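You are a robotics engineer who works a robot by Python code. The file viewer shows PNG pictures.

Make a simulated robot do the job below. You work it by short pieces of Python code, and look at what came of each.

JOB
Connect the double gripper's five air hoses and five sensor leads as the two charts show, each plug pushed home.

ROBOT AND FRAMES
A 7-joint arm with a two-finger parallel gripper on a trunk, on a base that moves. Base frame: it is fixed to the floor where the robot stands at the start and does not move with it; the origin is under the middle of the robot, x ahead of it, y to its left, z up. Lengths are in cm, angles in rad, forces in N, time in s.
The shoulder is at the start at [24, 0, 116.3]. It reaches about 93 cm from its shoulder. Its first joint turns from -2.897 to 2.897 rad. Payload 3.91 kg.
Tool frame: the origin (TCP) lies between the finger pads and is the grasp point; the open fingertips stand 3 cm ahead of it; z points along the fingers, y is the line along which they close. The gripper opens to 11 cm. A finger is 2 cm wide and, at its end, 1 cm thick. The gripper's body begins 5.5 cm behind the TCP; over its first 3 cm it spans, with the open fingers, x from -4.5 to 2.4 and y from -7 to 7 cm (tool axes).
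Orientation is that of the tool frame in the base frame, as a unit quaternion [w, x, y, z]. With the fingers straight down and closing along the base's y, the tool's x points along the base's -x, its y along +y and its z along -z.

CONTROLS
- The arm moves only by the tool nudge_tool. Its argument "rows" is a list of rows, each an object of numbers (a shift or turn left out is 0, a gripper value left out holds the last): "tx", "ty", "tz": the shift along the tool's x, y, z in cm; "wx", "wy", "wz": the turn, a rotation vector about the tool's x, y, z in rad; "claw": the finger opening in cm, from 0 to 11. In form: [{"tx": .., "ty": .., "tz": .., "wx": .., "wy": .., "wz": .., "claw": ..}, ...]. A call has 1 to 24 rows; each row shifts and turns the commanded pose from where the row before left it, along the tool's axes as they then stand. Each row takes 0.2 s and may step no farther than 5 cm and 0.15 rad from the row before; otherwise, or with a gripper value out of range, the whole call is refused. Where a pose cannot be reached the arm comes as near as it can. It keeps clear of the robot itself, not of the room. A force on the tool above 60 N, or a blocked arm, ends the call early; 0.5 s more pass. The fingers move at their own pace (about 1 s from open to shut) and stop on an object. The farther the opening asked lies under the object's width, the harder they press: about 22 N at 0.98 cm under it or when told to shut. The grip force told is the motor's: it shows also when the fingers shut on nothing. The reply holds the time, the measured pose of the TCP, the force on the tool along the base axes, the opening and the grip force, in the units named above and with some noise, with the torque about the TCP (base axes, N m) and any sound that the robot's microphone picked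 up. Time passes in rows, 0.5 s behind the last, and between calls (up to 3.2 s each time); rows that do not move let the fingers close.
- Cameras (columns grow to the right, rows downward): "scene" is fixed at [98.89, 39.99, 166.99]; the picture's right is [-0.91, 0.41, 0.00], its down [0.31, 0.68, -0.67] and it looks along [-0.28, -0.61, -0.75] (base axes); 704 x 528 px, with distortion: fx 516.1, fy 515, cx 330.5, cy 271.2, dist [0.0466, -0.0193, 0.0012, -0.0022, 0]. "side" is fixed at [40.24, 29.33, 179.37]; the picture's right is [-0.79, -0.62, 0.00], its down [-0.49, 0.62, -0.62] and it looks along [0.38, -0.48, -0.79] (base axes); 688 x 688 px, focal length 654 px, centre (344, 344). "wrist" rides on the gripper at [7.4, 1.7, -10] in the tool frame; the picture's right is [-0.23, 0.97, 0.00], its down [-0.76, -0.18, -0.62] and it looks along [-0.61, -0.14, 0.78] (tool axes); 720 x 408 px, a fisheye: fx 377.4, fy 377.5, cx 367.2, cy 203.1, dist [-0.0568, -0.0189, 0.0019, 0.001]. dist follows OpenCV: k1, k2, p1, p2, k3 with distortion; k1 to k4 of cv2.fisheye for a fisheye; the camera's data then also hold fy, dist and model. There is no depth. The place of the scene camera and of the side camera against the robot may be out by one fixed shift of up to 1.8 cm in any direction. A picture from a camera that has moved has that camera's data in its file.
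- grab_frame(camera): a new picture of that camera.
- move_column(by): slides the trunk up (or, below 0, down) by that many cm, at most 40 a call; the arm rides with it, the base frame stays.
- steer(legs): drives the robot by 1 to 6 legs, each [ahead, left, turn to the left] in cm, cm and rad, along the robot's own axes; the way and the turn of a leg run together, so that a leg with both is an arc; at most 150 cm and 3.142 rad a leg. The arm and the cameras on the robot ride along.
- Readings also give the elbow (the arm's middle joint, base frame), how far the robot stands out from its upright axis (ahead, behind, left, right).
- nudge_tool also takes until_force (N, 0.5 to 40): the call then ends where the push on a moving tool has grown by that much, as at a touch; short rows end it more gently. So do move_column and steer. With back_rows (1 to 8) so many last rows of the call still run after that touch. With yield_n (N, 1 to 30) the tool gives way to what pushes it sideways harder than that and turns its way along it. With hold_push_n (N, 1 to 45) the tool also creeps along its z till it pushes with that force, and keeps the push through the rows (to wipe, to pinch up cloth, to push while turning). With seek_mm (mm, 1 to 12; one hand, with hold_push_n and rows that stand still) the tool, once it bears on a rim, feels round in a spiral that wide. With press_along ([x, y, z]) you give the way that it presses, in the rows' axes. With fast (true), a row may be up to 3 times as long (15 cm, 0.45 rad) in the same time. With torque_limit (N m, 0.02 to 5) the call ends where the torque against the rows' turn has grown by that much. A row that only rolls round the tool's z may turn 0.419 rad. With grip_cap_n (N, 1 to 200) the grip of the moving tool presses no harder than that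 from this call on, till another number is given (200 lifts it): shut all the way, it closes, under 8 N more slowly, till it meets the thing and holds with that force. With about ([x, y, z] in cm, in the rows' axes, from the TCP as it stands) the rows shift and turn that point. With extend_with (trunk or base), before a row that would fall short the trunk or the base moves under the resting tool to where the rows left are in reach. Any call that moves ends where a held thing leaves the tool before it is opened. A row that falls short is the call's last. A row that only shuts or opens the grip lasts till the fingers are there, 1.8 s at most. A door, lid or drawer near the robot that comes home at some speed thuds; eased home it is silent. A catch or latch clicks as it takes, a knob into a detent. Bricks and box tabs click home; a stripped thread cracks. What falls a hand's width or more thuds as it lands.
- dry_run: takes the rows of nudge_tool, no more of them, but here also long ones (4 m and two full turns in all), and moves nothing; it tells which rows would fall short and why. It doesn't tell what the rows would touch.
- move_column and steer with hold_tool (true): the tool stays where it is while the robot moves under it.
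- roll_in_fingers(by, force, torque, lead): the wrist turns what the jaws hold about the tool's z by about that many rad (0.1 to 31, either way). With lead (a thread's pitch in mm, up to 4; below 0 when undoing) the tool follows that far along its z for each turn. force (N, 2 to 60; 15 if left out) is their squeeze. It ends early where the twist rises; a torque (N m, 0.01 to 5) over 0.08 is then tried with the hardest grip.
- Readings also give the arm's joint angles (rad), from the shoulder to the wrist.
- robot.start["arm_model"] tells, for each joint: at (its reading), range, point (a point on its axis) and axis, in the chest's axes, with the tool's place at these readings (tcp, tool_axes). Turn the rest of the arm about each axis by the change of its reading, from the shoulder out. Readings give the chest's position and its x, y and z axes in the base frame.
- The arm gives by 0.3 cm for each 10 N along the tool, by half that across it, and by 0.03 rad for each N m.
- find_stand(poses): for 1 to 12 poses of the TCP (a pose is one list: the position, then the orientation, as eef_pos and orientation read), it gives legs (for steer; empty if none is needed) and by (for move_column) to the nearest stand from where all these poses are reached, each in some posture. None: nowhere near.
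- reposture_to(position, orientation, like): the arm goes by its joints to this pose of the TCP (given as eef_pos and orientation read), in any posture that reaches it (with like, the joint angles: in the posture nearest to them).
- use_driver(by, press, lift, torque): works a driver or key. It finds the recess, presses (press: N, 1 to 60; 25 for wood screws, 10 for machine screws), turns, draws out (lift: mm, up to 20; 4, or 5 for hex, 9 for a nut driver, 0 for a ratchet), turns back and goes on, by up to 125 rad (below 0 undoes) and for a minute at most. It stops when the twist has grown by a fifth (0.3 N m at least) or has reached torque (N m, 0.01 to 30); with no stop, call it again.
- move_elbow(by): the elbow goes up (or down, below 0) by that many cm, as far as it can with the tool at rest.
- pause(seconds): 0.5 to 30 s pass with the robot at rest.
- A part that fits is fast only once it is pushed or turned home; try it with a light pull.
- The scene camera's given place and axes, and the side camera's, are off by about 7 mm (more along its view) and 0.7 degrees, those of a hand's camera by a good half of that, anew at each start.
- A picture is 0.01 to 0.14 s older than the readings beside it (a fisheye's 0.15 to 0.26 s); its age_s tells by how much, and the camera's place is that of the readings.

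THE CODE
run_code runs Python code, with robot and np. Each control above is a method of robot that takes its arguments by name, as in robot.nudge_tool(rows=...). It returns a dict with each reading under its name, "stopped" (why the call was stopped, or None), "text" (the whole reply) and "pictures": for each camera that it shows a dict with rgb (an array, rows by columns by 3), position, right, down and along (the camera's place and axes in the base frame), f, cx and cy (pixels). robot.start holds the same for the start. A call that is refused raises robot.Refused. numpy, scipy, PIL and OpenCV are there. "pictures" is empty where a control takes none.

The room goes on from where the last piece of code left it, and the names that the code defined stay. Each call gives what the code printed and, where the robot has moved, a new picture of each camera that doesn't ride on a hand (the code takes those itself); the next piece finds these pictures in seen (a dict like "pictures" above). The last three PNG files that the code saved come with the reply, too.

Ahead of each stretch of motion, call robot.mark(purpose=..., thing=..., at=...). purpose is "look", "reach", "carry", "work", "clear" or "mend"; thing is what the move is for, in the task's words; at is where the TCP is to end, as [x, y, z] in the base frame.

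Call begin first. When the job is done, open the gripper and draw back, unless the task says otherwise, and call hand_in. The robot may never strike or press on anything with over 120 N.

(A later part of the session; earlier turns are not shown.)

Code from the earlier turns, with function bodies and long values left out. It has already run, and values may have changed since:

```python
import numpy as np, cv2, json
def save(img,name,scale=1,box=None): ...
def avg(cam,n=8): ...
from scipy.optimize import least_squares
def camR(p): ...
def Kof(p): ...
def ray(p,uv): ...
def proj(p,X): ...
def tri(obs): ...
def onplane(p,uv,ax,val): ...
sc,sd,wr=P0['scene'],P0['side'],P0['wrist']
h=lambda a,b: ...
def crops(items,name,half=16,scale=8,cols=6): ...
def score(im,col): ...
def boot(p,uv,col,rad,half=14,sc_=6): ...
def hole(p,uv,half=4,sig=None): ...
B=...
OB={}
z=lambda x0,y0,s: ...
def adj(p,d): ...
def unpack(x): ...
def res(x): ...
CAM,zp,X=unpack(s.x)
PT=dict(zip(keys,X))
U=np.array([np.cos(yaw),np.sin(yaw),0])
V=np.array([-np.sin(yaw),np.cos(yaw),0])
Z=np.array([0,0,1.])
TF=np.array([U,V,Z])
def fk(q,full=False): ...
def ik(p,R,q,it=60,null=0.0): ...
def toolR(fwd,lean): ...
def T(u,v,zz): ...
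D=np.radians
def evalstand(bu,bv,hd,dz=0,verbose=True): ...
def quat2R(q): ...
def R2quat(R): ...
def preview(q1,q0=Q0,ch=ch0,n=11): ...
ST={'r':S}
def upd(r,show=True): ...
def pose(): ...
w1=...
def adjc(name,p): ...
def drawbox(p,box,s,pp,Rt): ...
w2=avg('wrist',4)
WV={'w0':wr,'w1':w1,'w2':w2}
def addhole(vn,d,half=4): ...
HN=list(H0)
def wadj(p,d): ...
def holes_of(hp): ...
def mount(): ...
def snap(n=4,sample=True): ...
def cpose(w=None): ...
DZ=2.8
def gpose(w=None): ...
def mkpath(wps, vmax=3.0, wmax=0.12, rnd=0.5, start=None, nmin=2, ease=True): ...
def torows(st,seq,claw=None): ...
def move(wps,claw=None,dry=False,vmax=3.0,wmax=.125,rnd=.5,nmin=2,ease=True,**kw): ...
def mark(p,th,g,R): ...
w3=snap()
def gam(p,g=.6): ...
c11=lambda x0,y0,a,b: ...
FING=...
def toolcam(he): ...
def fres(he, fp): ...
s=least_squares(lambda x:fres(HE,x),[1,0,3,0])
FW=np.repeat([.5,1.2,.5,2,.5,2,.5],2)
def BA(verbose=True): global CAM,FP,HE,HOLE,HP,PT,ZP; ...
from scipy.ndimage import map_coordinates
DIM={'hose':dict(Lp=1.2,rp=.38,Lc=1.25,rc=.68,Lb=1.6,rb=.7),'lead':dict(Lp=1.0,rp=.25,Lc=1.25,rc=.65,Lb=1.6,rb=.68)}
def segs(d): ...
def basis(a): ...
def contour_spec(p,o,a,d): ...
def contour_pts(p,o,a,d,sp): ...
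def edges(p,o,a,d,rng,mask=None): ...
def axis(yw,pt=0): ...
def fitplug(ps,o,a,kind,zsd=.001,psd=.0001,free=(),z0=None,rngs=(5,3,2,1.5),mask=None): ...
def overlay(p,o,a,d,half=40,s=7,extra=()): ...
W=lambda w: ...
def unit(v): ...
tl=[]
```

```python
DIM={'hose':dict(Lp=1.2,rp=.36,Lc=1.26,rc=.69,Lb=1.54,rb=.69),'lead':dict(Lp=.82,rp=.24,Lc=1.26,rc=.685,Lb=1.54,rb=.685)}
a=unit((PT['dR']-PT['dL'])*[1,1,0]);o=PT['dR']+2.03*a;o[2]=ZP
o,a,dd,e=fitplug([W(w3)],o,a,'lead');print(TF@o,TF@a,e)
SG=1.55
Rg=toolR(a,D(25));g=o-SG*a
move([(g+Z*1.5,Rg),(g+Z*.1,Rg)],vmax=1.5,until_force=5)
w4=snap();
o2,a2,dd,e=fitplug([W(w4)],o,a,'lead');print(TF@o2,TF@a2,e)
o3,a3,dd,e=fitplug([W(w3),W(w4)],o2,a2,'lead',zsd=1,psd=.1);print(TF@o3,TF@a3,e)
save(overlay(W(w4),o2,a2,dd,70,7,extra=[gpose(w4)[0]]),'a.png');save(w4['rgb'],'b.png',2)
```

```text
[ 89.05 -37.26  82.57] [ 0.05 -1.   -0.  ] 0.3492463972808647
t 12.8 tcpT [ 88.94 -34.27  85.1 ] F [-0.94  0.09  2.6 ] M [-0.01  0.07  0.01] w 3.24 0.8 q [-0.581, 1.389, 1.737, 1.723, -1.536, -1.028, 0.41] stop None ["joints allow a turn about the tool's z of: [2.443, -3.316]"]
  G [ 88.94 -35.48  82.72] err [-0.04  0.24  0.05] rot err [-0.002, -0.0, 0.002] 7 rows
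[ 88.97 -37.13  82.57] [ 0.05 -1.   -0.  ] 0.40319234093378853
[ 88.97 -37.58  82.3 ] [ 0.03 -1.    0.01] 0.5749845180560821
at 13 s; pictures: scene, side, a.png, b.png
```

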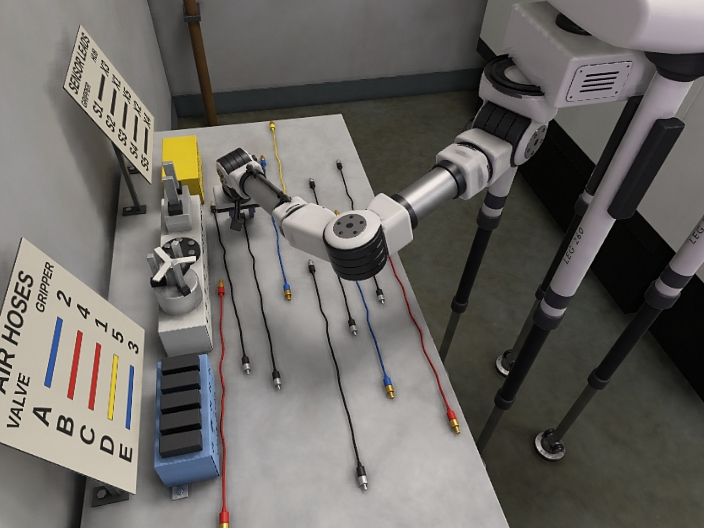

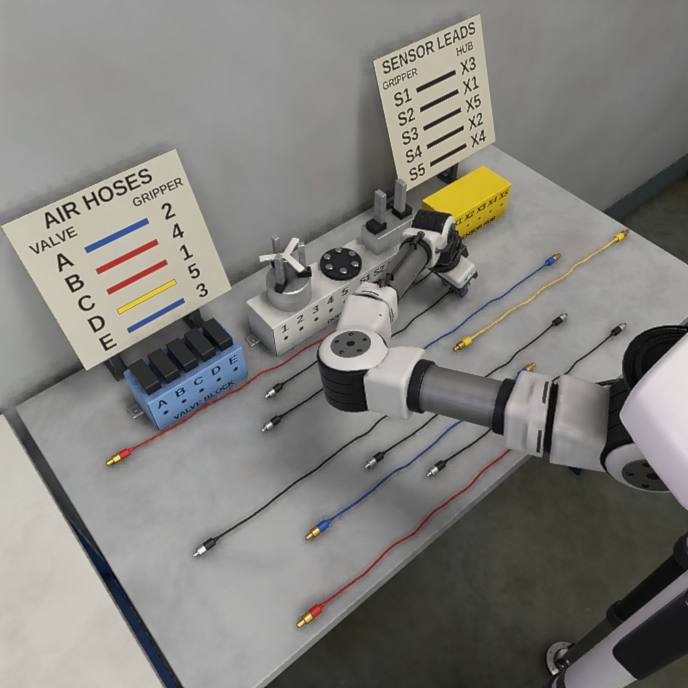

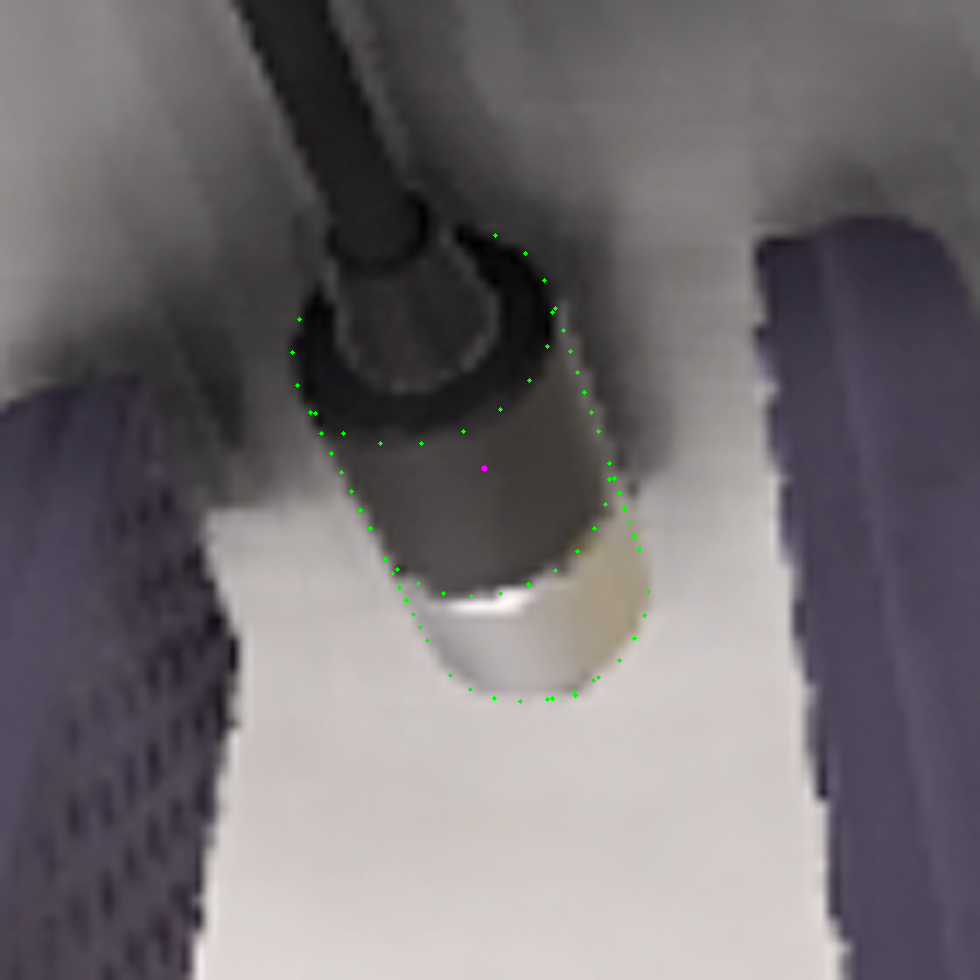

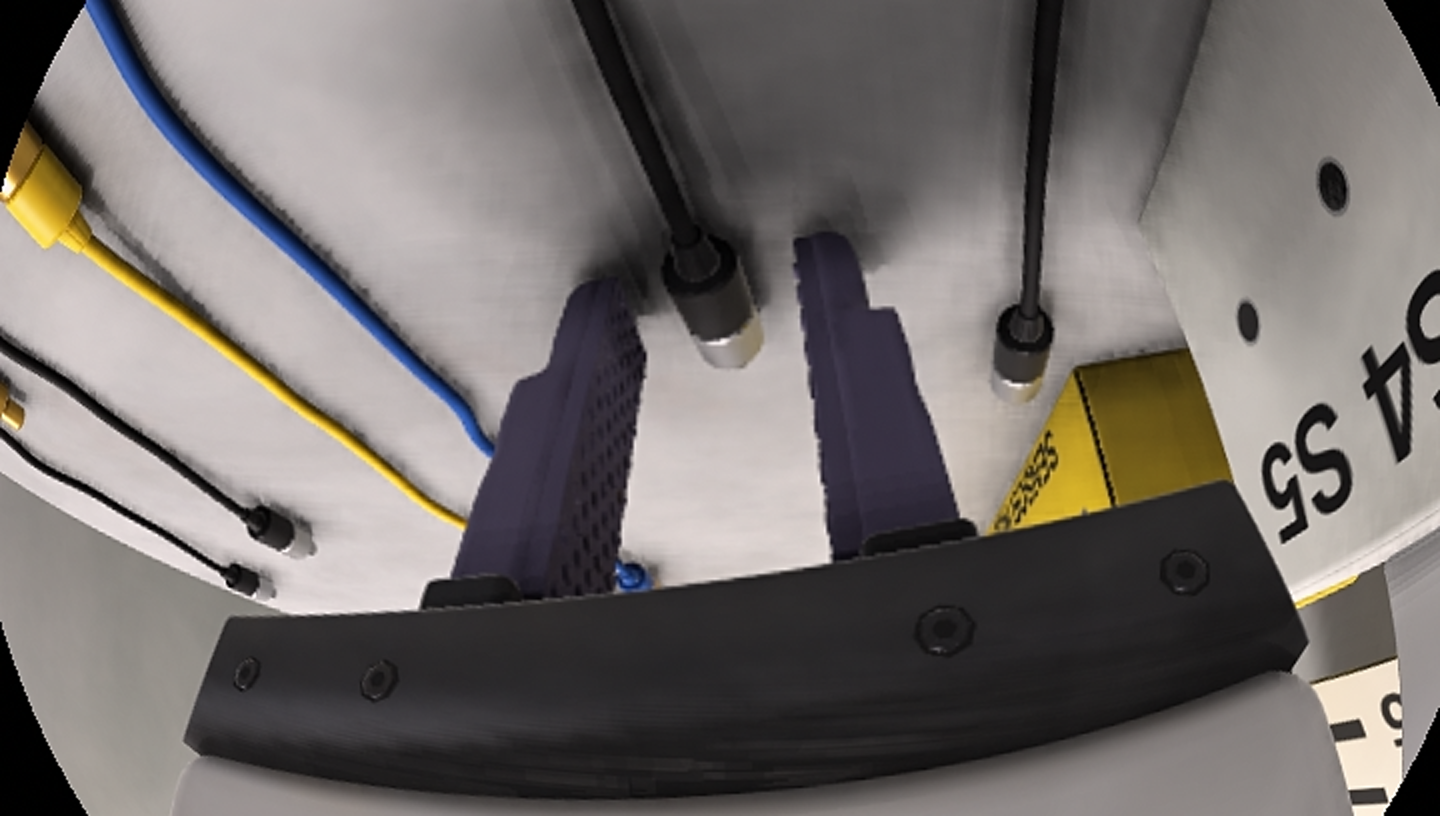

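```python
g0,R0=gpose(w4)
def hold_rows(n,claw=None): return [({} if claw is None else {'claw':float(claw)})|{'tx':0.} for _ in range(n)]
def shift_row(R,d,**k): t=R.T@d;return dict(tx=float(t[0]),ty=float(t[1]),tz=float(t[2]),**k)
r=upd(robot.nudge_tool(rows=[shift_row(R0,Z*.1,claw=0.)]+hold_rows(3,0)))
w5=snap();g5,R5=gpose(w5);print(TF@g5)
o5,a5,dd,e=fitplug([W(w5)],o2,a2,'lead');print(TF@o5,TF@a5,e)
save(overlay(W(w5),o5,a5,dd,70,7,extra=[g5]),'a.png');save(w5['rgb'],'b.png',2)
```

```text
t 14.2 tcpT [ 88.93 -34.28  85.1 ] F [0.01 0.41 0.3 ] M [ 0.01 -0.02  0.  ] w 1.29 21.8 q [-0.581, 1.389, 1.737, 1.723, -1.536, -1.03, 0.41] stop None ['mean force: [-0.08, -0.13, 0.28]', "joints allow a turn about the tool's z of: [2.443, -3.316]"]
[ 88.95 -35.47  82.67]
[ 88.84 -37.25  82.57] [-0. -1. -0.] 0.29191006903252337
at 14 s; pictures: scene, side, a.png, b.png
```

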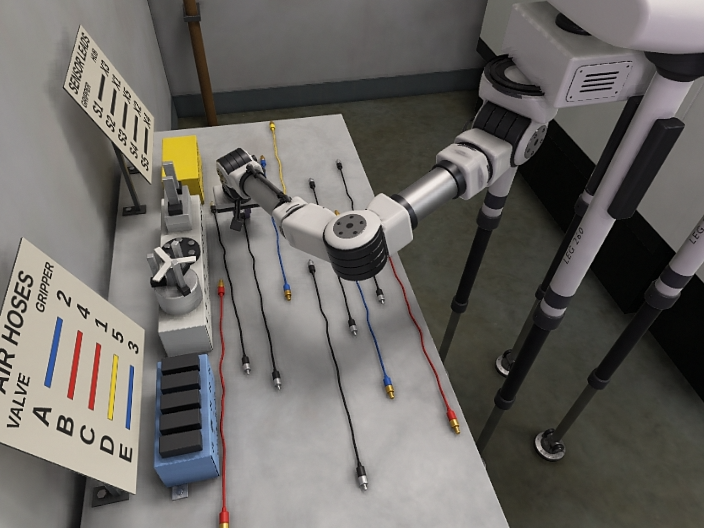

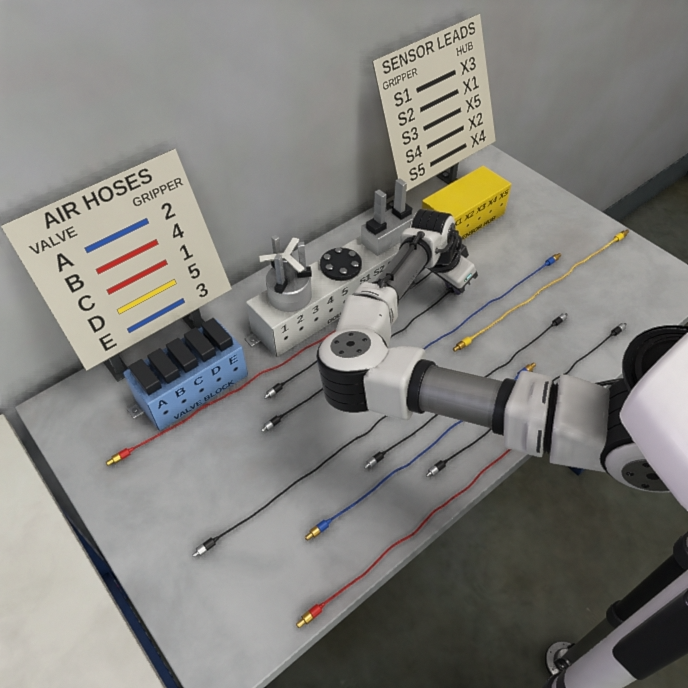

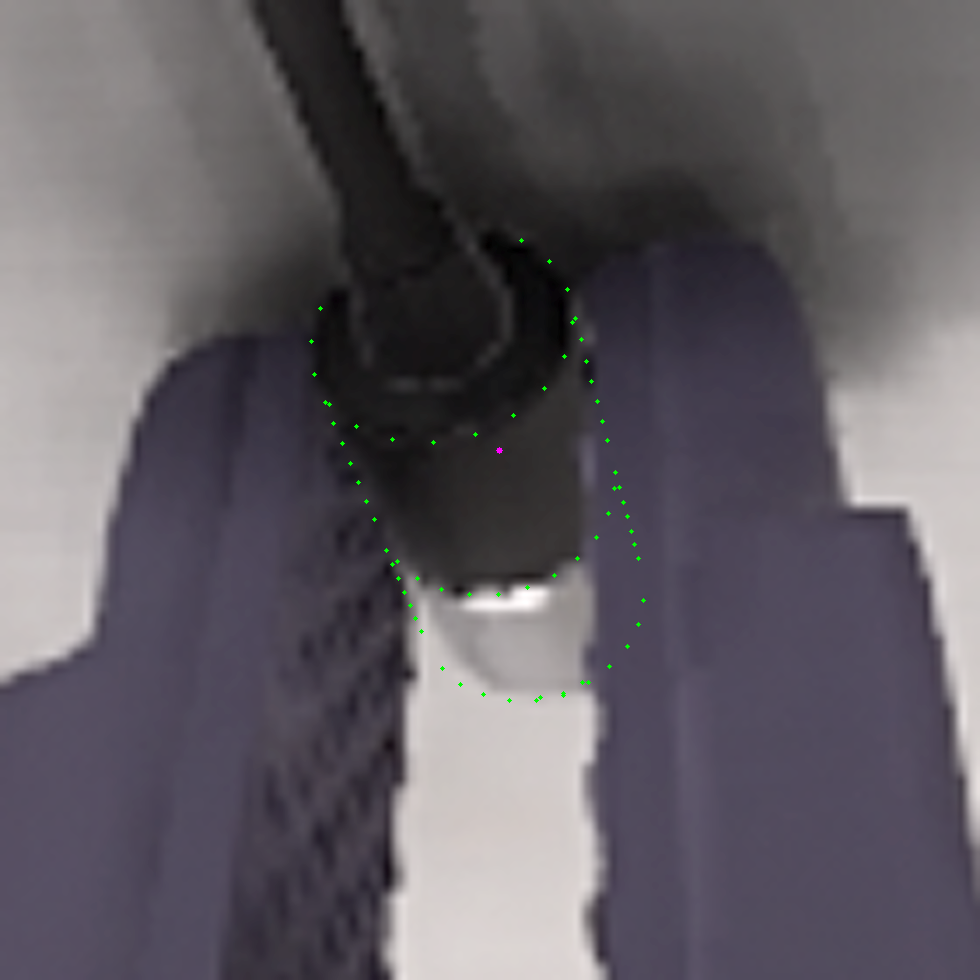

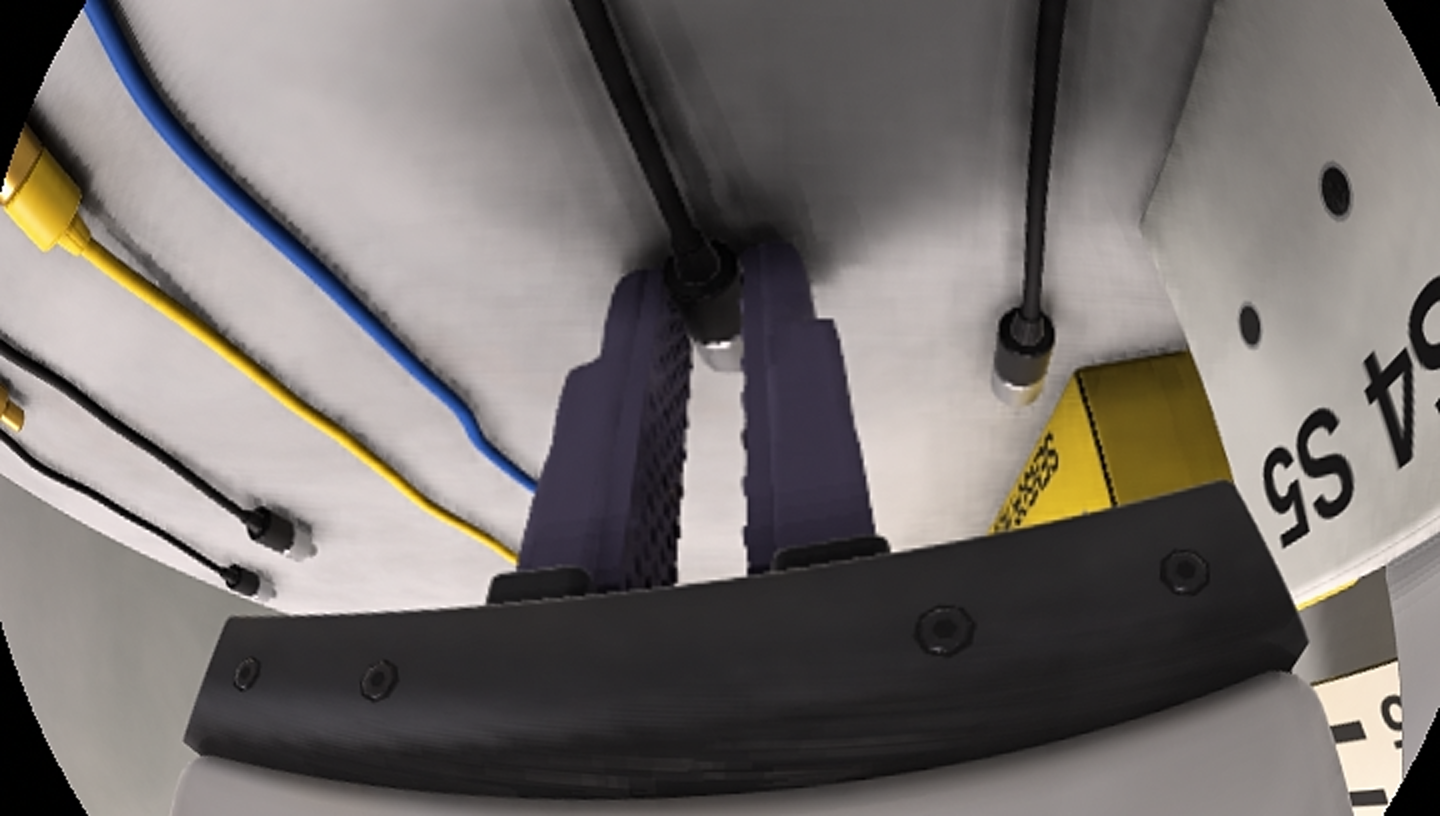

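```python
def intool(w):
    q=dict(w);q.pop('_f',None);c=toolcam(HE)
    for k in('position','right','down','along'): q[k]=c[k]
    return q
def fmask(cam,wd=1.3):
    def m(P,u):
        ok=np.ones(len(P),bool)
        for t in np.linspace(0,.5,40):
            Q=P+t*(cam-P);ok&=~((np.abs(Q[:,0])<1.05)&(Q[:,1]>wd/2-.06)&(Q[:,1]<2.2)&(Q[:,2]<3.05))
        return ok
    return m
def levelframe(lean): return toolR([1,0,0],lean)   # tool -> level frame (x along plug, z up), origin G
def fithand(w,kind,lean,s0=1.6,h0=-.12,pt0=0,hsd=.01,psd=.002,rngs=(5,3,2,1.5)):
    Rl=levelframe(lean);p=intool(w);c=dict(p);c['position']=Rl@(p['position']-[0,0,DZ])
    for k in('right','down','along'): c[k]=Rl@p[k]
    tm=fmask(p['position']);mask=lambda P,u:tm(P@Rl+[0,0,DZ],u)
    d=DIM[kind];x=np.array([s0,0,h0,0,pt0],float)
    for rg in rngs:
        sp,u,n,wt=edges(c,x[:3],axis(x[3],x[4]),d,rg,mask)
        f=lambda x:np.r_[((proj(c,contour_pts(c,x[:3],axis(x[3],x[4]),d,sp)[0])-u)*n).sum(1)*wt,.4*x[1]/.02,.4*(x[2]-h0)/hsd,.4*x[3]/.005,.4*(x[4]-pt0)/psd]
        s=least_squares(f,x,loss='cauchy',f_scale=max(.4,rg/4));x=s.x
    return x,c,float(np.sqrt(np.mean(s.fun**2)))
x,c,e=fithand(w5,'lead',D(25));print(x,e)
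print('free h',fithand(w5,'lead',D(25),hsd=.5)[::2],'free pitch',fithand(w5,'lead',D(25),psd=.3)[::2])
HD=dict(kind='lead',lean=D(25),x=x,w=w5)
def sockpose(name,gap,hole=None):
    # pose of G with the plug's collar `gap` cm before the face
    x=HD['x'];R=toolR(U,HD['lean']-x[4]);hp=HOLE[name] if hole is None else hole
    off=R@levelframe(HD['lean']).T@x[:3]
    return hp-gap*U-off,R
g1,R1=sockpose('X5',1.9)
Rm=toolR(-V+.9*U,D(25))
wps=[(g5+Z*3.5-V*2,R5),(T(88.5,-54,87.2),Rm),(g1-U*2+Z*.2,R1),(g1,R1)]
move(wps,dry=True)
mark('carry','sensor lead S3-X5, hub plug',g1,R1)
move(wps)
w6=snap();x,c,e=fithand(w6,'lead',D(25));print(x,e)
save(w6['rgb'],'b.png',2);save(overlay(c,x[:3],axis(x[3],x[4]),DIM['lead'],70,7),'a.png')
```

```text
[ 1.81 -0.21 -0.12 -0.05 -0.  ] 0.7201550182614614
free h (array([ 1.93, -0.24, -0.2 , -0.05, -0.  ]), 0.7787200007742346) free pitch (array([ 1.77, -0.2 , -0.12, -0.04, -0.02]), 0.6889489378559019)
19 rows
every row is in reach
t 18.3 tcpT [ 93.31 -58.22  88.33] F [0.39 0.09 0.1 ] M [ 0.03 -0.03 -0.02] w 1.29 21.7 q [0.291, 1.459, 1.663, 1.052, -1.079, -1.36, -1.429] stop None ["joints allow a turn about the tool's z of: [4.363, -2.094]"]
  G [ 94.45 -58.27  85.89] err [ 0.21 -0.1  -0.11] rot err [0.003, -0.003, 0.003] 19 rows
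[ 1.86 -0.13 -0.12 -0.   -0.  ] 0.47243711980316866
at 18 s; pictures: scene, side, b.png, a.png
```

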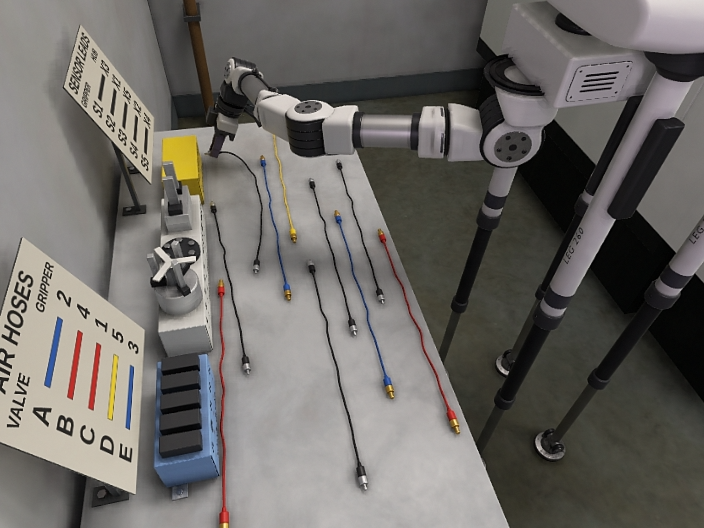

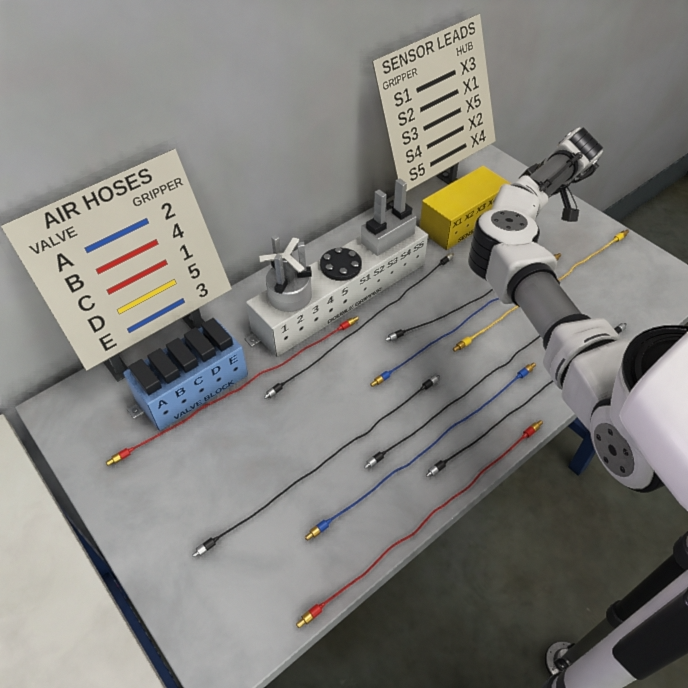

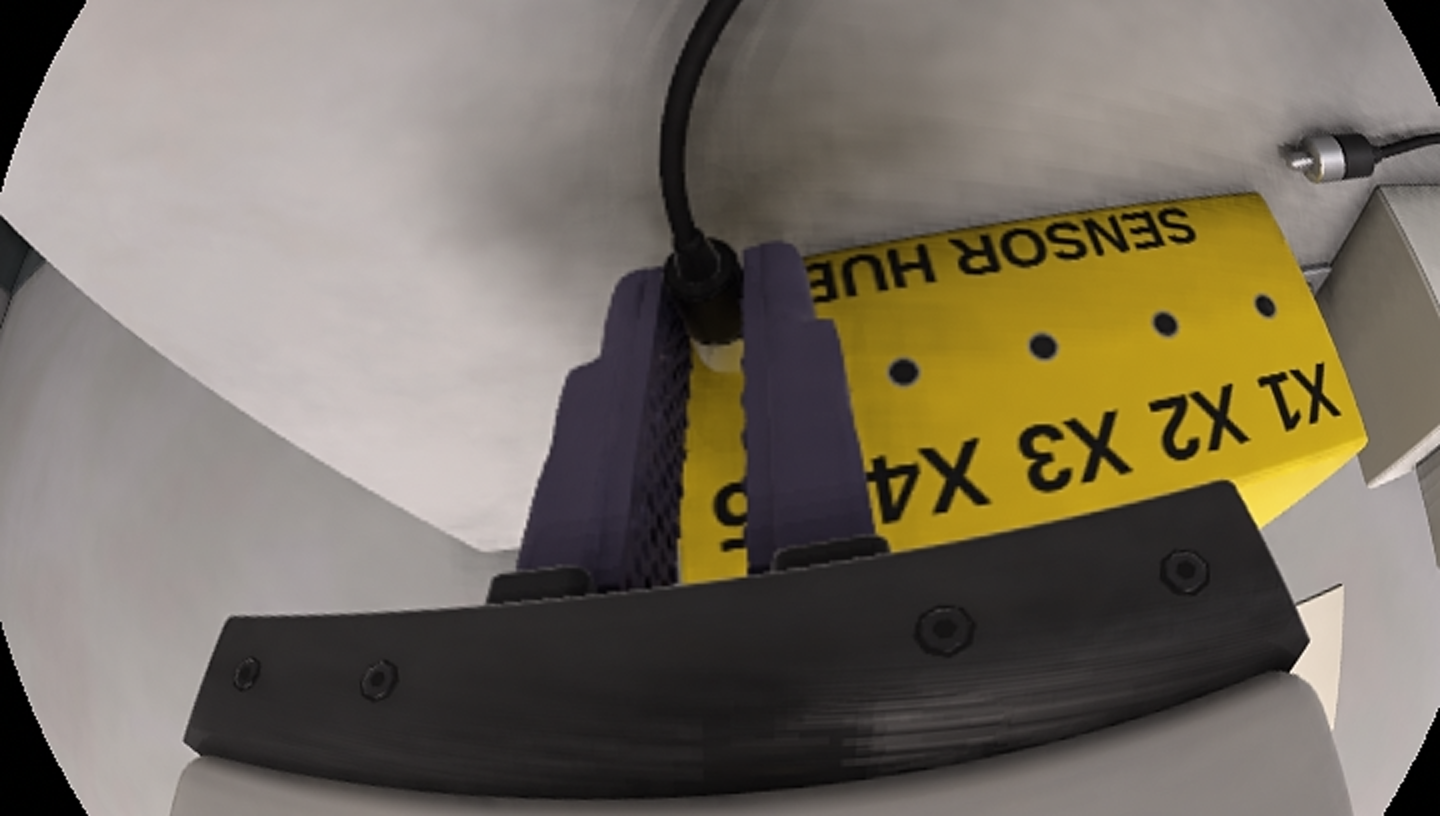

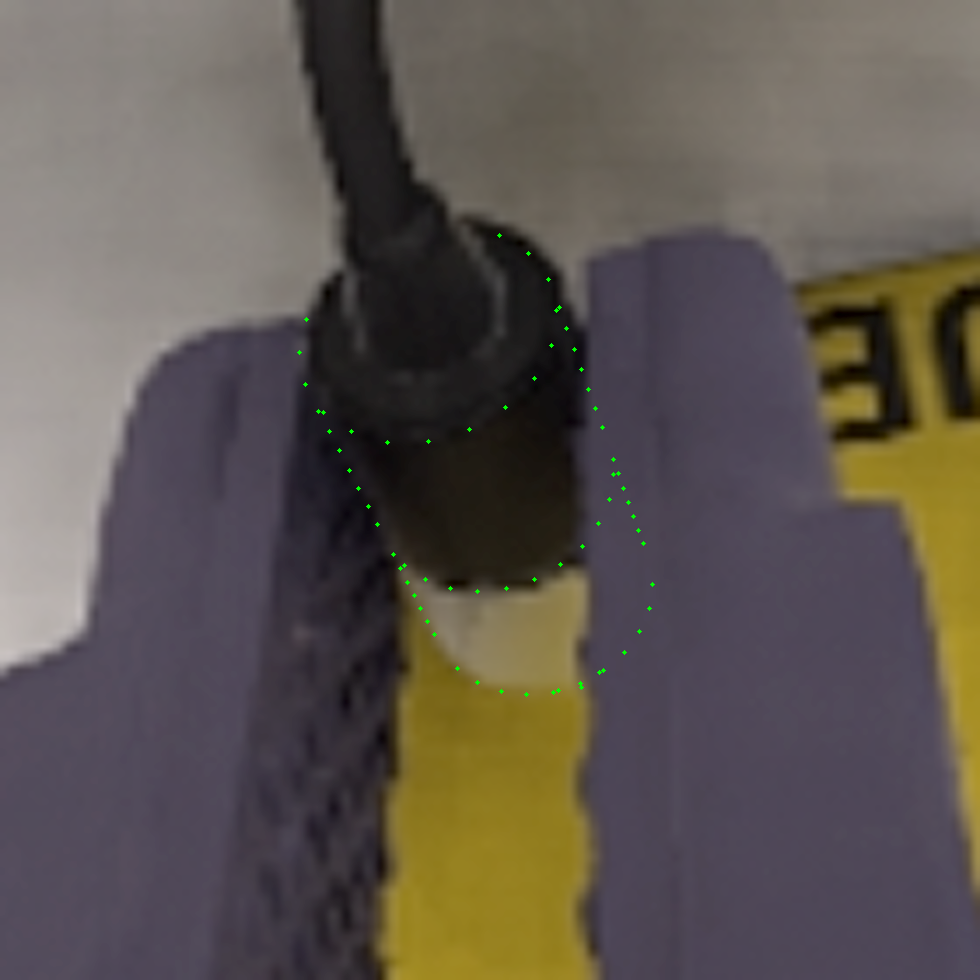

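```python
def hole2(p,X,rad=.42):
    # rectify the face round the expected place X, take the centroid of the dark disc, return its pixel and the point on the face
    X=np.array(X,float)
    for it,hw in enumerate((.8,.6,.6)):
        t=np.linspace(-hw,hw,49);a,b=np.meshgrid(t,t);Q=proj(p,X+a.reshape(-1,1)*V+b.reshape(-1,1)*Z)
        if Q[:,0].min()<0 or Q[:,1].min()<0 or Q[:,0].max()>719 or Q[:,1].max()>407: return None
        g=map_coordinates(p['rgb'].astype(np.float32).max(2),[Q[:,1],Q[:,0]],order=1).reshape(a.shape);rr=np.hypot(a,b)
        bg=np.median(g[(rr>hw*.88)&(rr<hw*1.1)]);lo=np.percentile(g,4)
        if bg-lo<25: return None
        m=np.clip(((bg-g)/(bg-lo)-.35)/.4,0,1)*(rr<hw)
        n,lab,st,ce=cv2.connectedComponentsWithStats((m>0).astype(np.uint8))
        if n<2: return None
        i=1+np.argmin(np.linalg.norm(ce[1:]-24,axis=1)+100*(st[1:,4]<40));m=m*(lab==i)
        X=X+(m*a).sum()/m.sum()*V+(m*b).sum()/m.sum()*Z
    r=np.sqrt(m.sum()/np.pi)*(t[1]-t[0]);ring=g[(rr>.5)&(rr<.6)]
    cv_=np.cov(np.c_[a.ravel(),b.ravel()].T,aweights=m.ravel());ev=np.sqrt(np.linalg.eigvalsh(cv_))
    if ev[1]/ev[0]>1.25 or not .2<r<.52 or (ring<bg-.4*(bg-lo)).mean()>.03: return None
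    return proj(p,X),X,r
def findholes(w,names=None,verbose=True):
    p=W(w);o={}
    for k in names or HN:
        c=(HOLE[k]-p['position']);
        if np.linalg.norm(c)>32 or unit(c)@p['along']<.45 or unit(c)@U<.3: continue
        f=hole2(p,HOLE[k])
        if f is not None and np.linalg.norm(f[1]-HOLE[k])<.6:
            o[k]=f[0]
            if verbose: print('  ',k,f[0],TF@(f[1]-HOLE[k]),round(f[2],3))
    return o
WV['w4']=w4;WV['w6']=w6
for n in('w3','w4','w6'):
    print(n)
    for k,u in findholes(WV[n]).items(): OB[k]=[(c,x) for c,x in OB[k] if c!=n]+[(n,u)]
OB['hubFLb'].append(('w6',np.array(h(1259,192))));OB['hubFLt'].append(('w6',np.array(h(1367,440))));OB['hubFLb'].append(('w4',np.array(h(1075,367))))
OB['eR']+=[('w6',np.array(h(1354,156))),('w4',np.array(h(1024,346)))];OB['dR'].append(('w4',np.array(h(709,285))))
BA()
gg=lambda w:gam(W(w),.55)
tl=[]
for k,k2,vs in[('dR','dL',[w3,w4]),('eR','eL',[w3,w4,w6])]:
    a=unit((PT[k]-PT[k2])*[1,1,0]);ps=[gg(v) for v in vs];[p.pop('_f',None) for p in ps];o=PT[k]+2.05*a;o[2]=ZP
    DIM['lead'].update(Lb=1.65,Lc=1.2)
    o,a,dd,e=fitplug(ps,o,a,'lead',zsd=.3,psd=.02,free=('Lp','rp','Lc','rc','Lb','rb'),rngs=(4,2,1.5,1.2));print(k,TF@o,TF@a,{k:round(float(v),3) for k,v in dd.items()},e);tl+=[overlay(W(v),o,a,dd,36,6) for v in vs]
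save(np.vstack([np.hstack(tl[:2]+[tl[0]*0]),np.hstack(tl[2:])]),'a.png')
```

```text
w3
   S4 [554.58  29.2 ] [0.   0.   0.11] 0.341
   S5 [540.54  85.94] [0.   0.01 0.13] 0.329
w4
   S4 [665.82  92.66] [-0.    0.11  0.03] 0.339
   S5 [623.54 160.3 ] [-0.    0.08  0.04] 0.343
w6
   X1 [632.18 152.5 ] [ 0.   -0.21  0.42] 0.327
   X2 [582.24 161.55] [-0.   -0.11  0.42] 0.328
   X3 [521.15 172.77] [ 0.   -0.02  0.42] 0.328
   X4 [451.36 185.52] [-0.    0.09  0.42] 0.323
scene rms 0.32 []
side rms 0.34 [('hubFRt', array([-2.4,  0.1]))]
w0 rms 0.35 [('blue1L', array([-1.2,  0.2]))]
w1 rms 0.37 [('tableFR', array([ 1.3, -0.1]))]
w2 rms 0.6 [('eR', array([ 0. , -1.4])), ('hubFLt', array([0.5, 1.7])), ('hubFLb', array([-1.7, -0.5]))]
w3 rms 0.28 []
w4 rms 0.35 []
w6 rms 0.3 []
HE cam [0.2952, -0.1925, 0.3346, -0.0105, 0.0035, -0.0011] tool [ 7.22  2.01 -9.62] sd [0.029, 0.11, 0.115, 0.001, 0.001, 0.001] FP [ 0.97  0.06  2.88 -0.02]
zp 82.7295800633368 0.14201107822235975 hp [86.016, 3.5, 4.999, 97.872, 24.837, 0.0, 97.934, -0.205, 0.001, 98.036, -44.24, 0.003] [0.138, 0.002, 0.01, 0.102, 0.103, 0.004, 0.075, 0.077, 0.002, 0.042, 0.059, 0.002]
views [[0.08, -0.09, 0.03], [-0.01, -0.25, 0.09], [-0.0, -0.0, 0.12], [0.0, 0.02, -0.03], [0.0, -0.1, -0.0], [-0.16, 0.01, -0.17]]
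dR [ 89.04 -37.34  82.51] [ 0.07 -1.    0.  ] {'Lp': 0.739, 'rp': 0.243, 'Lc': 1.346, 'rc': 0.623, 'Lb': 1.553, 'rb': 0.716} 0.36113862493816445
eR [ 96.01 -41.36  82.63] [ 0.06 -1.    0.08] {'Lp': 0.727, 'rp': 0.254, 'Lc': 1.141, 'rc': 0.678, 'Lb': 1.393, 'rb': 0.699} 0.31356698452362
at 18 s; pictures: a.png
```

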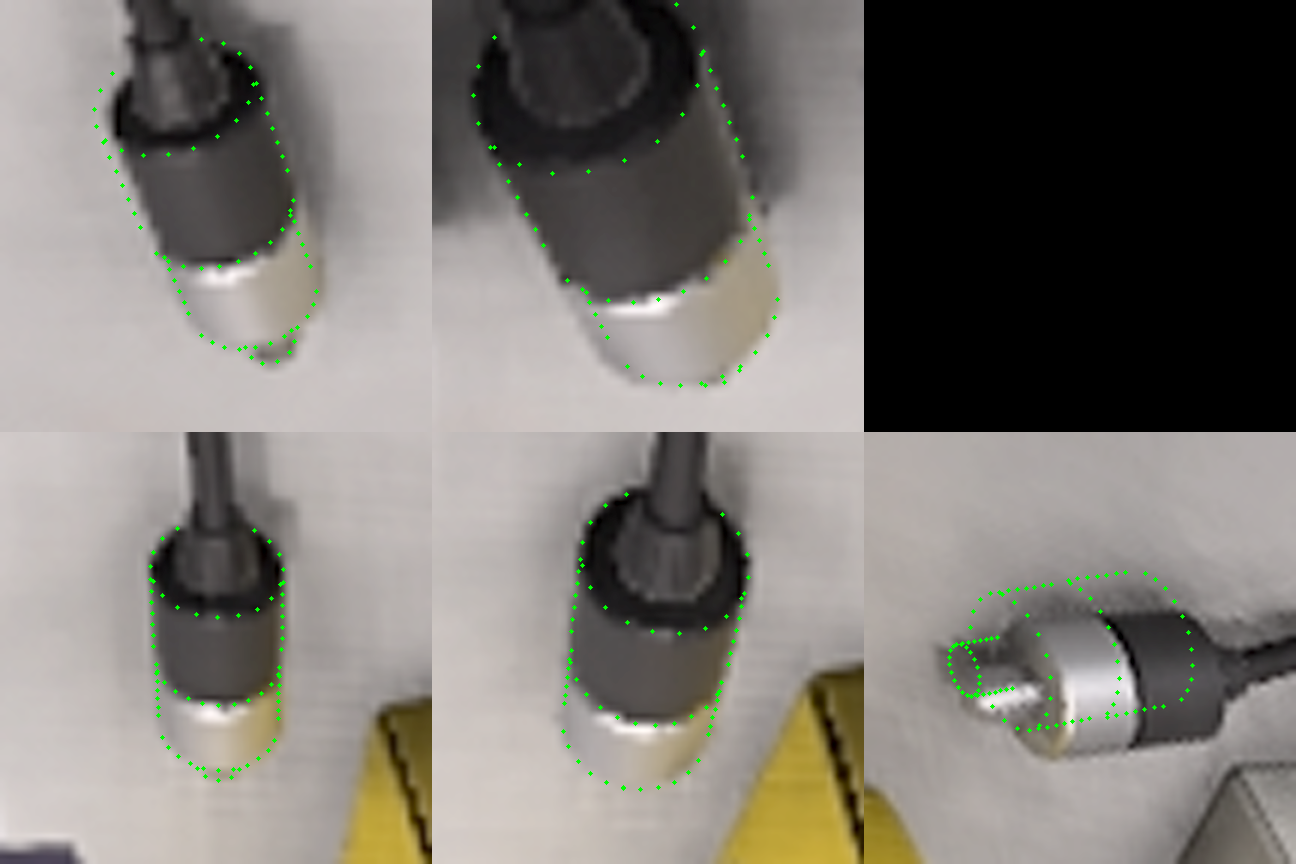

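```python
import inspect
def BA(verbose=True):
    global CAM,HE,HP,HOLE,ZP,PT,FP,WC
    keys=[k for k in OB if len(OB[k])>1 and k not in HN]
    allc={**CAM,**WV};X0=np.array([tri([(allc[c],u) for c,u in OB[k]])[0] for k in keys]);wn=list(WV)
    def unp(x):
        sh=x[:3];C={'scene':adj(sc,x[3:9]+np.r_[sh,0,0,0]),'side':adj(sd,x[9:15]+np.r_[sh,0,0,0])}
        for i,n in enumerate(wn): C[n]=adj(wadj(WV[n],x[15:21]),x[38+6*i:44+6*i])
        return C,x[21],x[22:34],x[38+6*len(wn):].reshape(-1,3)
    def res(x,rep=False):
        C,zp,hp,X=unp(x);r=[x[:3]/1.0,x[3:6]/.5,x[6:9]/.008,x[9:12]/.5,x[12:15]/.008,x[15:18]/.3,x[18:21]/.005,hp[[5,8,11]]/.001,[(hp[3]-hp[6])/.02,(hp[9]-hp[6])/.02,(hp[1]-3.5)/.002,(hp[2]-5)/.01]]
        r+=[(x[34:38]-[1,0,3,0])/[.05,.1,.07,.05],fres(x[15:21],x[34:38])/FW]
        for i,n in enumerate(wn): r+= [x[38+6*i:41+6*i]/(.15 if i<2 else .1),x[41+6*i:44+6*i]/.002]
        Pn={**dict(zip(keys,X)),**holes_of(hp)}
        for c in C:
            ks=[(k,u) for k in Pn for cc,u in OB[k] if cc==c]
            if not ks: continue
            e=proj(C[c],[Pn[k] for k,u in ks]).reshape(-1,2)-np.array([u for k,u in ks]);sg=np.array([.2 if k in HN else .8 for k,u in ks])
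            r.append((e/sg[:,None]).ravel())
            if rep and verbose: print(c,'rms',np.sqrt((e**2).mean()).round(2),[(k,ee.round(1)) for (k,u),ee in zip(ks,e) if np.abs(ee).max()>1.2])
        for k in keys:
            if k in B: r.append([(Pn[k][2]-zp)/.03])
            elif k.endswith('FLb') or k=='tableFR': r.append([(Pn[k][2]-zp+.69)/.05])
        return np.concatenate(r)
    x0=np.r_[np.zeros(21),83,86.2,3.5,5,98,24.5,0,98,-.6,0,98,-44.7,0,1,0,3,0,np.zeros(6*len(wn)),X0.ravel()]
    s=least_squares(res,x0,loss='soft_l1',f_scale=2,x_scale='jac',max_nfev=40);res(s.x,True)
    C,ZP,HP,X=unp(s.x);CAM={k:C[k] for k in('scene','side')};WC=C;HE=s.x[15:21];FP=s.x[34:38];HOLE=holes_of(HP);PT.update(dict(zip(keys,X)))
    sdv=np.sqrt(np.diag(np.linalg.pinv(s.jac.T@s.jac)))
    print('HE cam',HE.round(4).tolist(),'tool',toolcam(HE)['position'],'sd',sdv[15:21].round(3).tolist(),'FP',FP);print('zp',ZP,sdv[21],'hp',HP.round(3).tolist(),sdv[22:34].round(3).tolist())
    for n,v in zip(wn,s.x[38:38+6*len(wn)].reshape(-1,6)): print(' ',n,TF@v[:3],(TF@v[3:]).round(4).tolist())
BA()
def fresh(p): q=dict(p);q.pop('_f',None);return q
tl=[]
for k,k2,vs in[('dR','dL',['w3','w4']),('eR','eL',['w3','w4','w6'])]:
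    a=unit((PT[k]-PT[k2])*[1,1,0]);ps=[fresh(WC[v]) for v in vs];o=PT[k]+2.05*a;o[2]=ZP
    DIM['lead'].update(Lb=1.6,Lc=1.22)
    o,a,dd,e=fitplug(ps,o,a,'lead',zsd=.1,psd=.005,free=('Lp','rp','Lc','rc','Lb','rb'),rngs=(4,2,1.5,1.2));print(k,TF@o,TF@a,{k:round(float(v),3) for k,v in dd.items()},e);tl+=[overlay(p,o,a,dd,36,6) for p in ps]
save(np.vstack([np.hstack(tl[:2]+[tl[0]*0]),np.hstack(tl[2:])]),'a.png')
```

```text
scene rms 0.33 []
side rms 0.31 [('hubFRt', array([-2.1,  0. ]))]
w0 rms 0.31 []
w1 rms 0.34 []
w2 rms 0.6 [('eR', array([ 0. , -1.5])), ('hubFLt', array([0.5, 1.3])), ('hubFLb', array([-1.7, -0.7]))]
w3 rms 0.3 []
w4 rms 0.31 []
w6 rms 0.41 []
HE cam [0.3376, -0.2975, 0.4084, -0.0117, 0.0004, -0.0002] tool [ 7.24  2.06 -9.5 ] sd [0.027, 0.067, 0.083, 0.001, 0.001, 0.001] FP [0.97 0.09 2.95 0.02]
zp 82.65032814437042 0.10246454873895708 hp [85.903, 3.5, 5.0, 97.994, 24.804, -0.0, 97.999, -0.213, -0.0, 98.005, -44.248, 0.0] [0.1, 0.002, 0.009, 0.066, 0.096, 0.001, 0.064, 0.079, 0.001, 0.063, 0.077, 0.001]
  w0 [ 0.12  0.06 -0.05] [0.0007, -0.0006, -0.0001]
  w1 [ 0.06 -0.17  0.14] [-0.0053, -0.0007, 0.0018]
  w2 [-0.01  0.09  0.18] [-0.0002, -0.0009, -0.0003]
  w3 [ 0.03  0.05 -0.04] [0.0011, 0.001, -0.0009]
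  w4 [ 0.08 -0.12 -0.02] [0.0013, 0.0008, -0.0002]
  w6 [-0.31 -0.03 -0.15] [0.0007, 0.0008, -0.0006]
dR [ 89.11 -36.84  82.67] [ 0.05 -1.   -0.  ] {'Lp': 0.833, 'rp': 0.247, 'Lc': 1.161, 'rc': 0.687, 'Lb': 1.474, 'rb': 0.678} 0.27942101805762015
eR [ 95.97 -41.19  82.63] [ 0.09 -1.    0.02] {'Lp': 0.737, 'rp': 0.074, 'Lc': 1.319, 'rc': 0.665, 'Lb': 1.405, 'rb': 0.692} 0.3021943770529065
at 18 s; pictures: a.png
```

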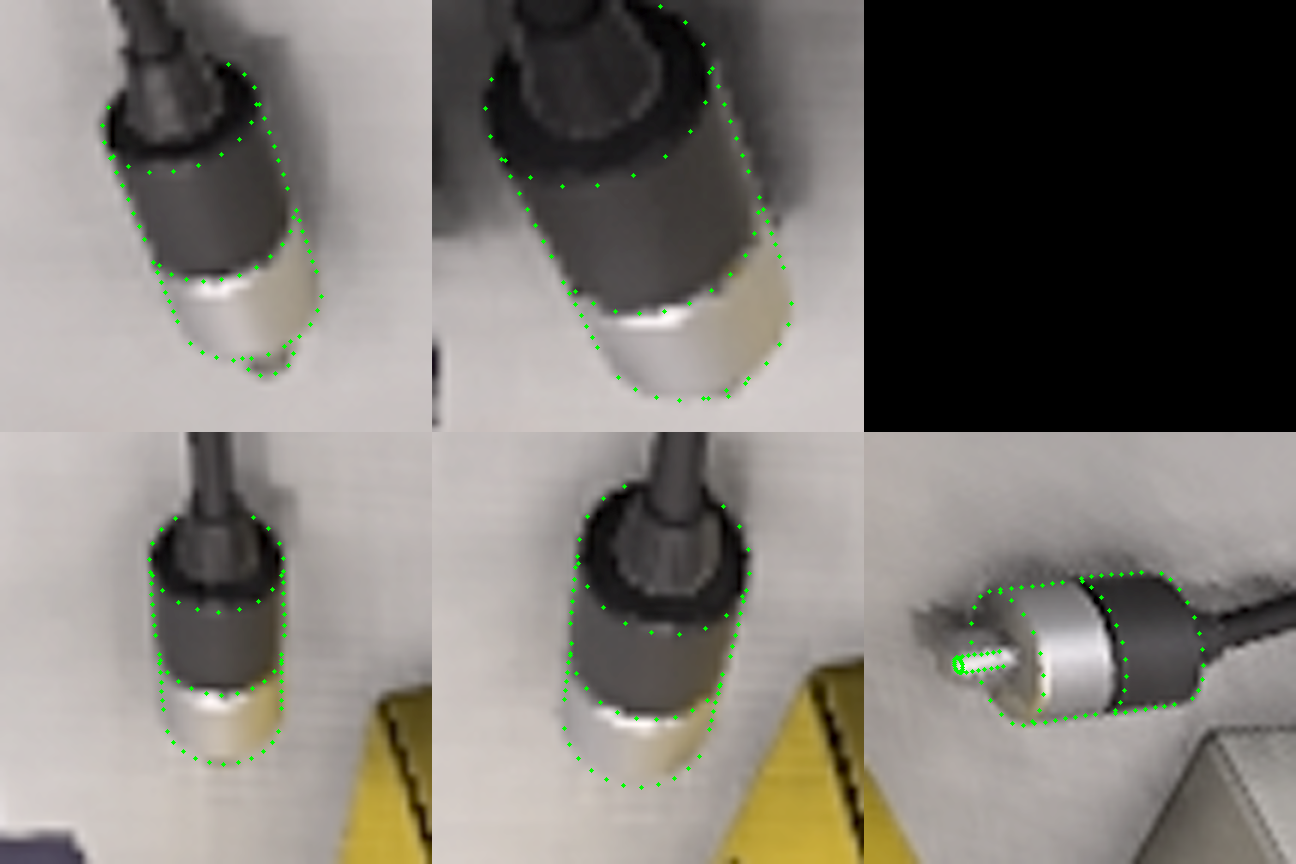

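```python
DIM['lead'].update(Lb=1.54,Lc=1.24,Lp=.8,rp=.25,rb=.69,rc=.685)
HP[0]=85.93;HOLE=holes_of(HP);ZP=82.64
def localize(w,names=None,verbose=True):
    f=findholes(w,names,False);p=W(w)
    if not f: print('no holes');return p,np.zeros(6),0
    ks=list(f);X=np.array([HOLE[k] for k in ks]);u=np.array([f[k] for k in ks])
    s=least_squares(lambda d:np.r_[((proj(adj(p,d),X).reshape(-1,2)-u)/.2).ravel(),d[:3]/.15,d[3:]/.0012],np.zeros(6),loss='soft_l1',f_scale=2)
    if verbose: print('loc',ks,TF@s.x[:3],(TF@s.x[3:]).round(4).tolist(),'rms',(.2*np.sqrt(np.mean(s.fun[:-6]**2))).round(2))
    return adj(p,s.x),s.x,len(ks)
def gtrue(p):
    c=toolcam(HE);Rt=camR(p).T@camR(c);return p['position']-Rt@c['position']+DZ*Rt[:,2],Rt
def plugworld(p,x,lean):
    g,Rt=gtrue(p);M=Rt@levelframe(lean).T;return g+M@x[:3],M@axis(x[3],x[4])
x,c,e=fithand(w6,'lead',D(25),h0=-.09);print(x,e)
p6,d6,n=localize(w6)
o,a=plugworld(p6,x,D(25));print('collar rel. hole',TF@(o-HOLE['X5']),'axis',(TF@a).round(3).tolist())
save(overlay(c,x[:3],axis(x[3],x[4]),DIM['lead'],60,8),'a.png')
```

```text
[ 1.69 -0.07 -0.09 -0.   -0.  ] 0.3731619594576274
loc ['X1', 'X2', 'X3', 'X4'] [-0.32 -0.04 -0.12] [0.0007, 0.0002, -0.0003] rms 0.07
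collar rel. hole [-2.18 -0.12 -0.26] axis [1.0, 0.0, 0.003]
at 18 s; pictures: a.png
```

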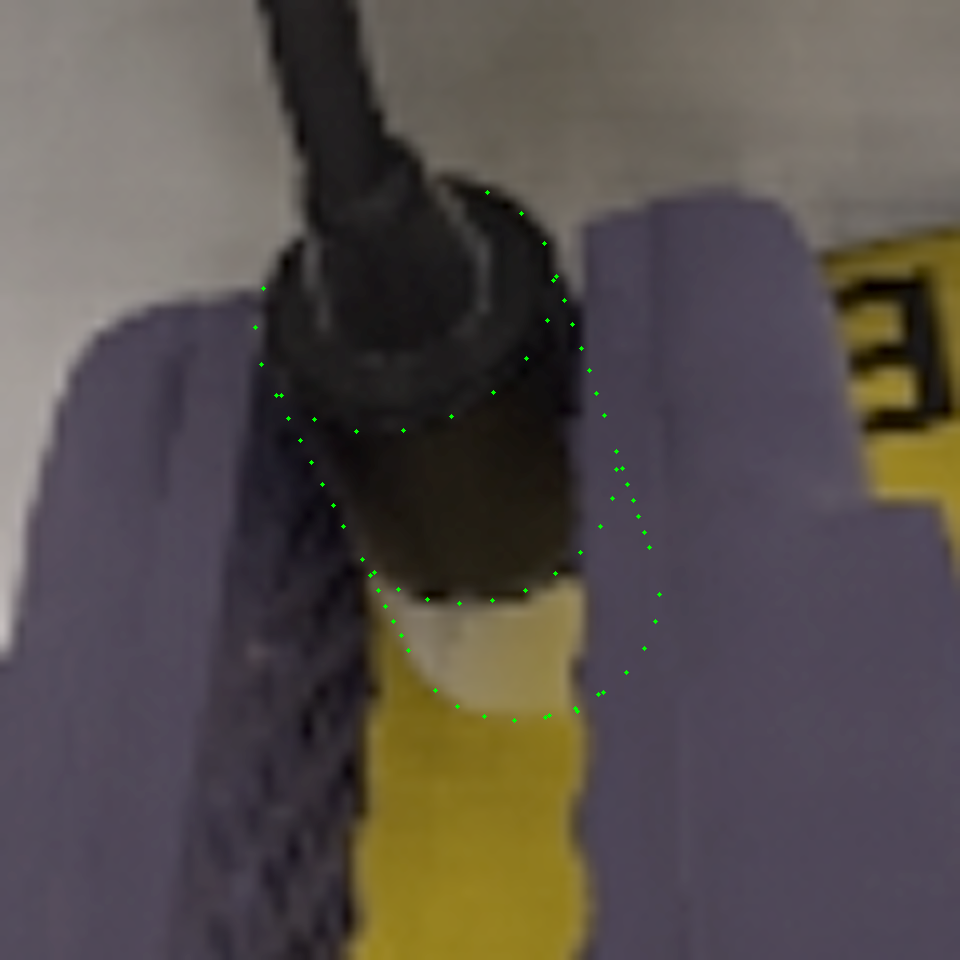

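```python
x[1]=-.03;x[3]=0;HD['x']=x
def status(name,w=None,show=True,refit=True):
    w=w or snap(3);p,d,n=localize(w)
    x=HD['x'].copy();xf,c,e=fithand(w,HD['kind'],HD['lean'],s0=x[0],h0=x[2],pt0=x[4],rngs=(4,2,1.5))
    if refit: x[0]=xf[0]
    o,a=plugworld(p,x,HD['lean']);rel=TF@(o-HOLE[name]);print(name,'collar rel',rel,'axis',(TF@a).round(3).tolist(),'in hand',xf.round(2).tolist(),round(e,2))
    if show: save(np.hstack([overlay(c,x[:3],axis(x[3],x[4]),DIM[HD['kind']],51,6),cv2.resize(w['rgb'],None,fx=1.5,fy=1.5,interpolation=cv2.INTER_CUBIC)]),'a.png')
    ST['rel']=rel;ST['p']=p;return rel
rel=status('X5',w6,False)
Rn=gtrue(ST['p'])[1]
mark('work','sensor lead S3-X5, hub plug',*sockpose('X5',0))
rows=[shift_row(Rn,TF.T@[.4,-rel[1]*.6,-rel[2]*.6]),shift_row(Rn,TF.T@[.4,-rel[1]*.4,-rel[2]*.4])]
rem=-rel[0]-.8+.25;n=int(np.ceil(rem/.2));rows+=[shift_row(Rn,U*rem/n) for i in range(n)]
r=upd(robot.nudge_tool(rows=rows,until_force=6))
status('X5')
```

```text
loc ['X1', 'X2', 'X3', 'X4'] [-0.32 -0.04 -0.12] [0.0007, 0.0002, -0.0003] rms 0.07
X5 collar rel [-2.2  -0.08 -0.26] axis [1.0, 0.003, 0.003] in hand [1.68, -0.08, -0.09, -0.02, -0.0] 0.38
t 20.6 tcpT [ 94.93 -58.14  88.67] F [ 0.11 -0.49 -0.9 ] M [-0.04 -0.04 -0.06] w 1.29 22.2 q [0.307, 1.454, 1.642, 0.976, -1.087, -1.346, -1.365] stop stopped in row 9: the force on the tool changed by as much as was asked; the commanded pose now lies on the row's line, as far along as the tool got ["joints allow a turn about the tool's z of: [4.363, -1.745]", "stopped in row 9: the force on the tool changed by as much as was asked; the commanded pose now lies on the row's line, as far along as the tool got"]
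loc ['X1', 'X2', 'X3', 'X4'] [ 0.05 -0.04  0.04] [0.0004, -0.0001, -0.0002] rms 0.03
X5 collar rel [-0.23  0.01 -0.04] axis [1.0, 0.001, -0.005] in hand [1.68, -0.06, -0.09, -0.0, -0.0] 0.29
at 21 s; pictures: scene, side, a.png
```

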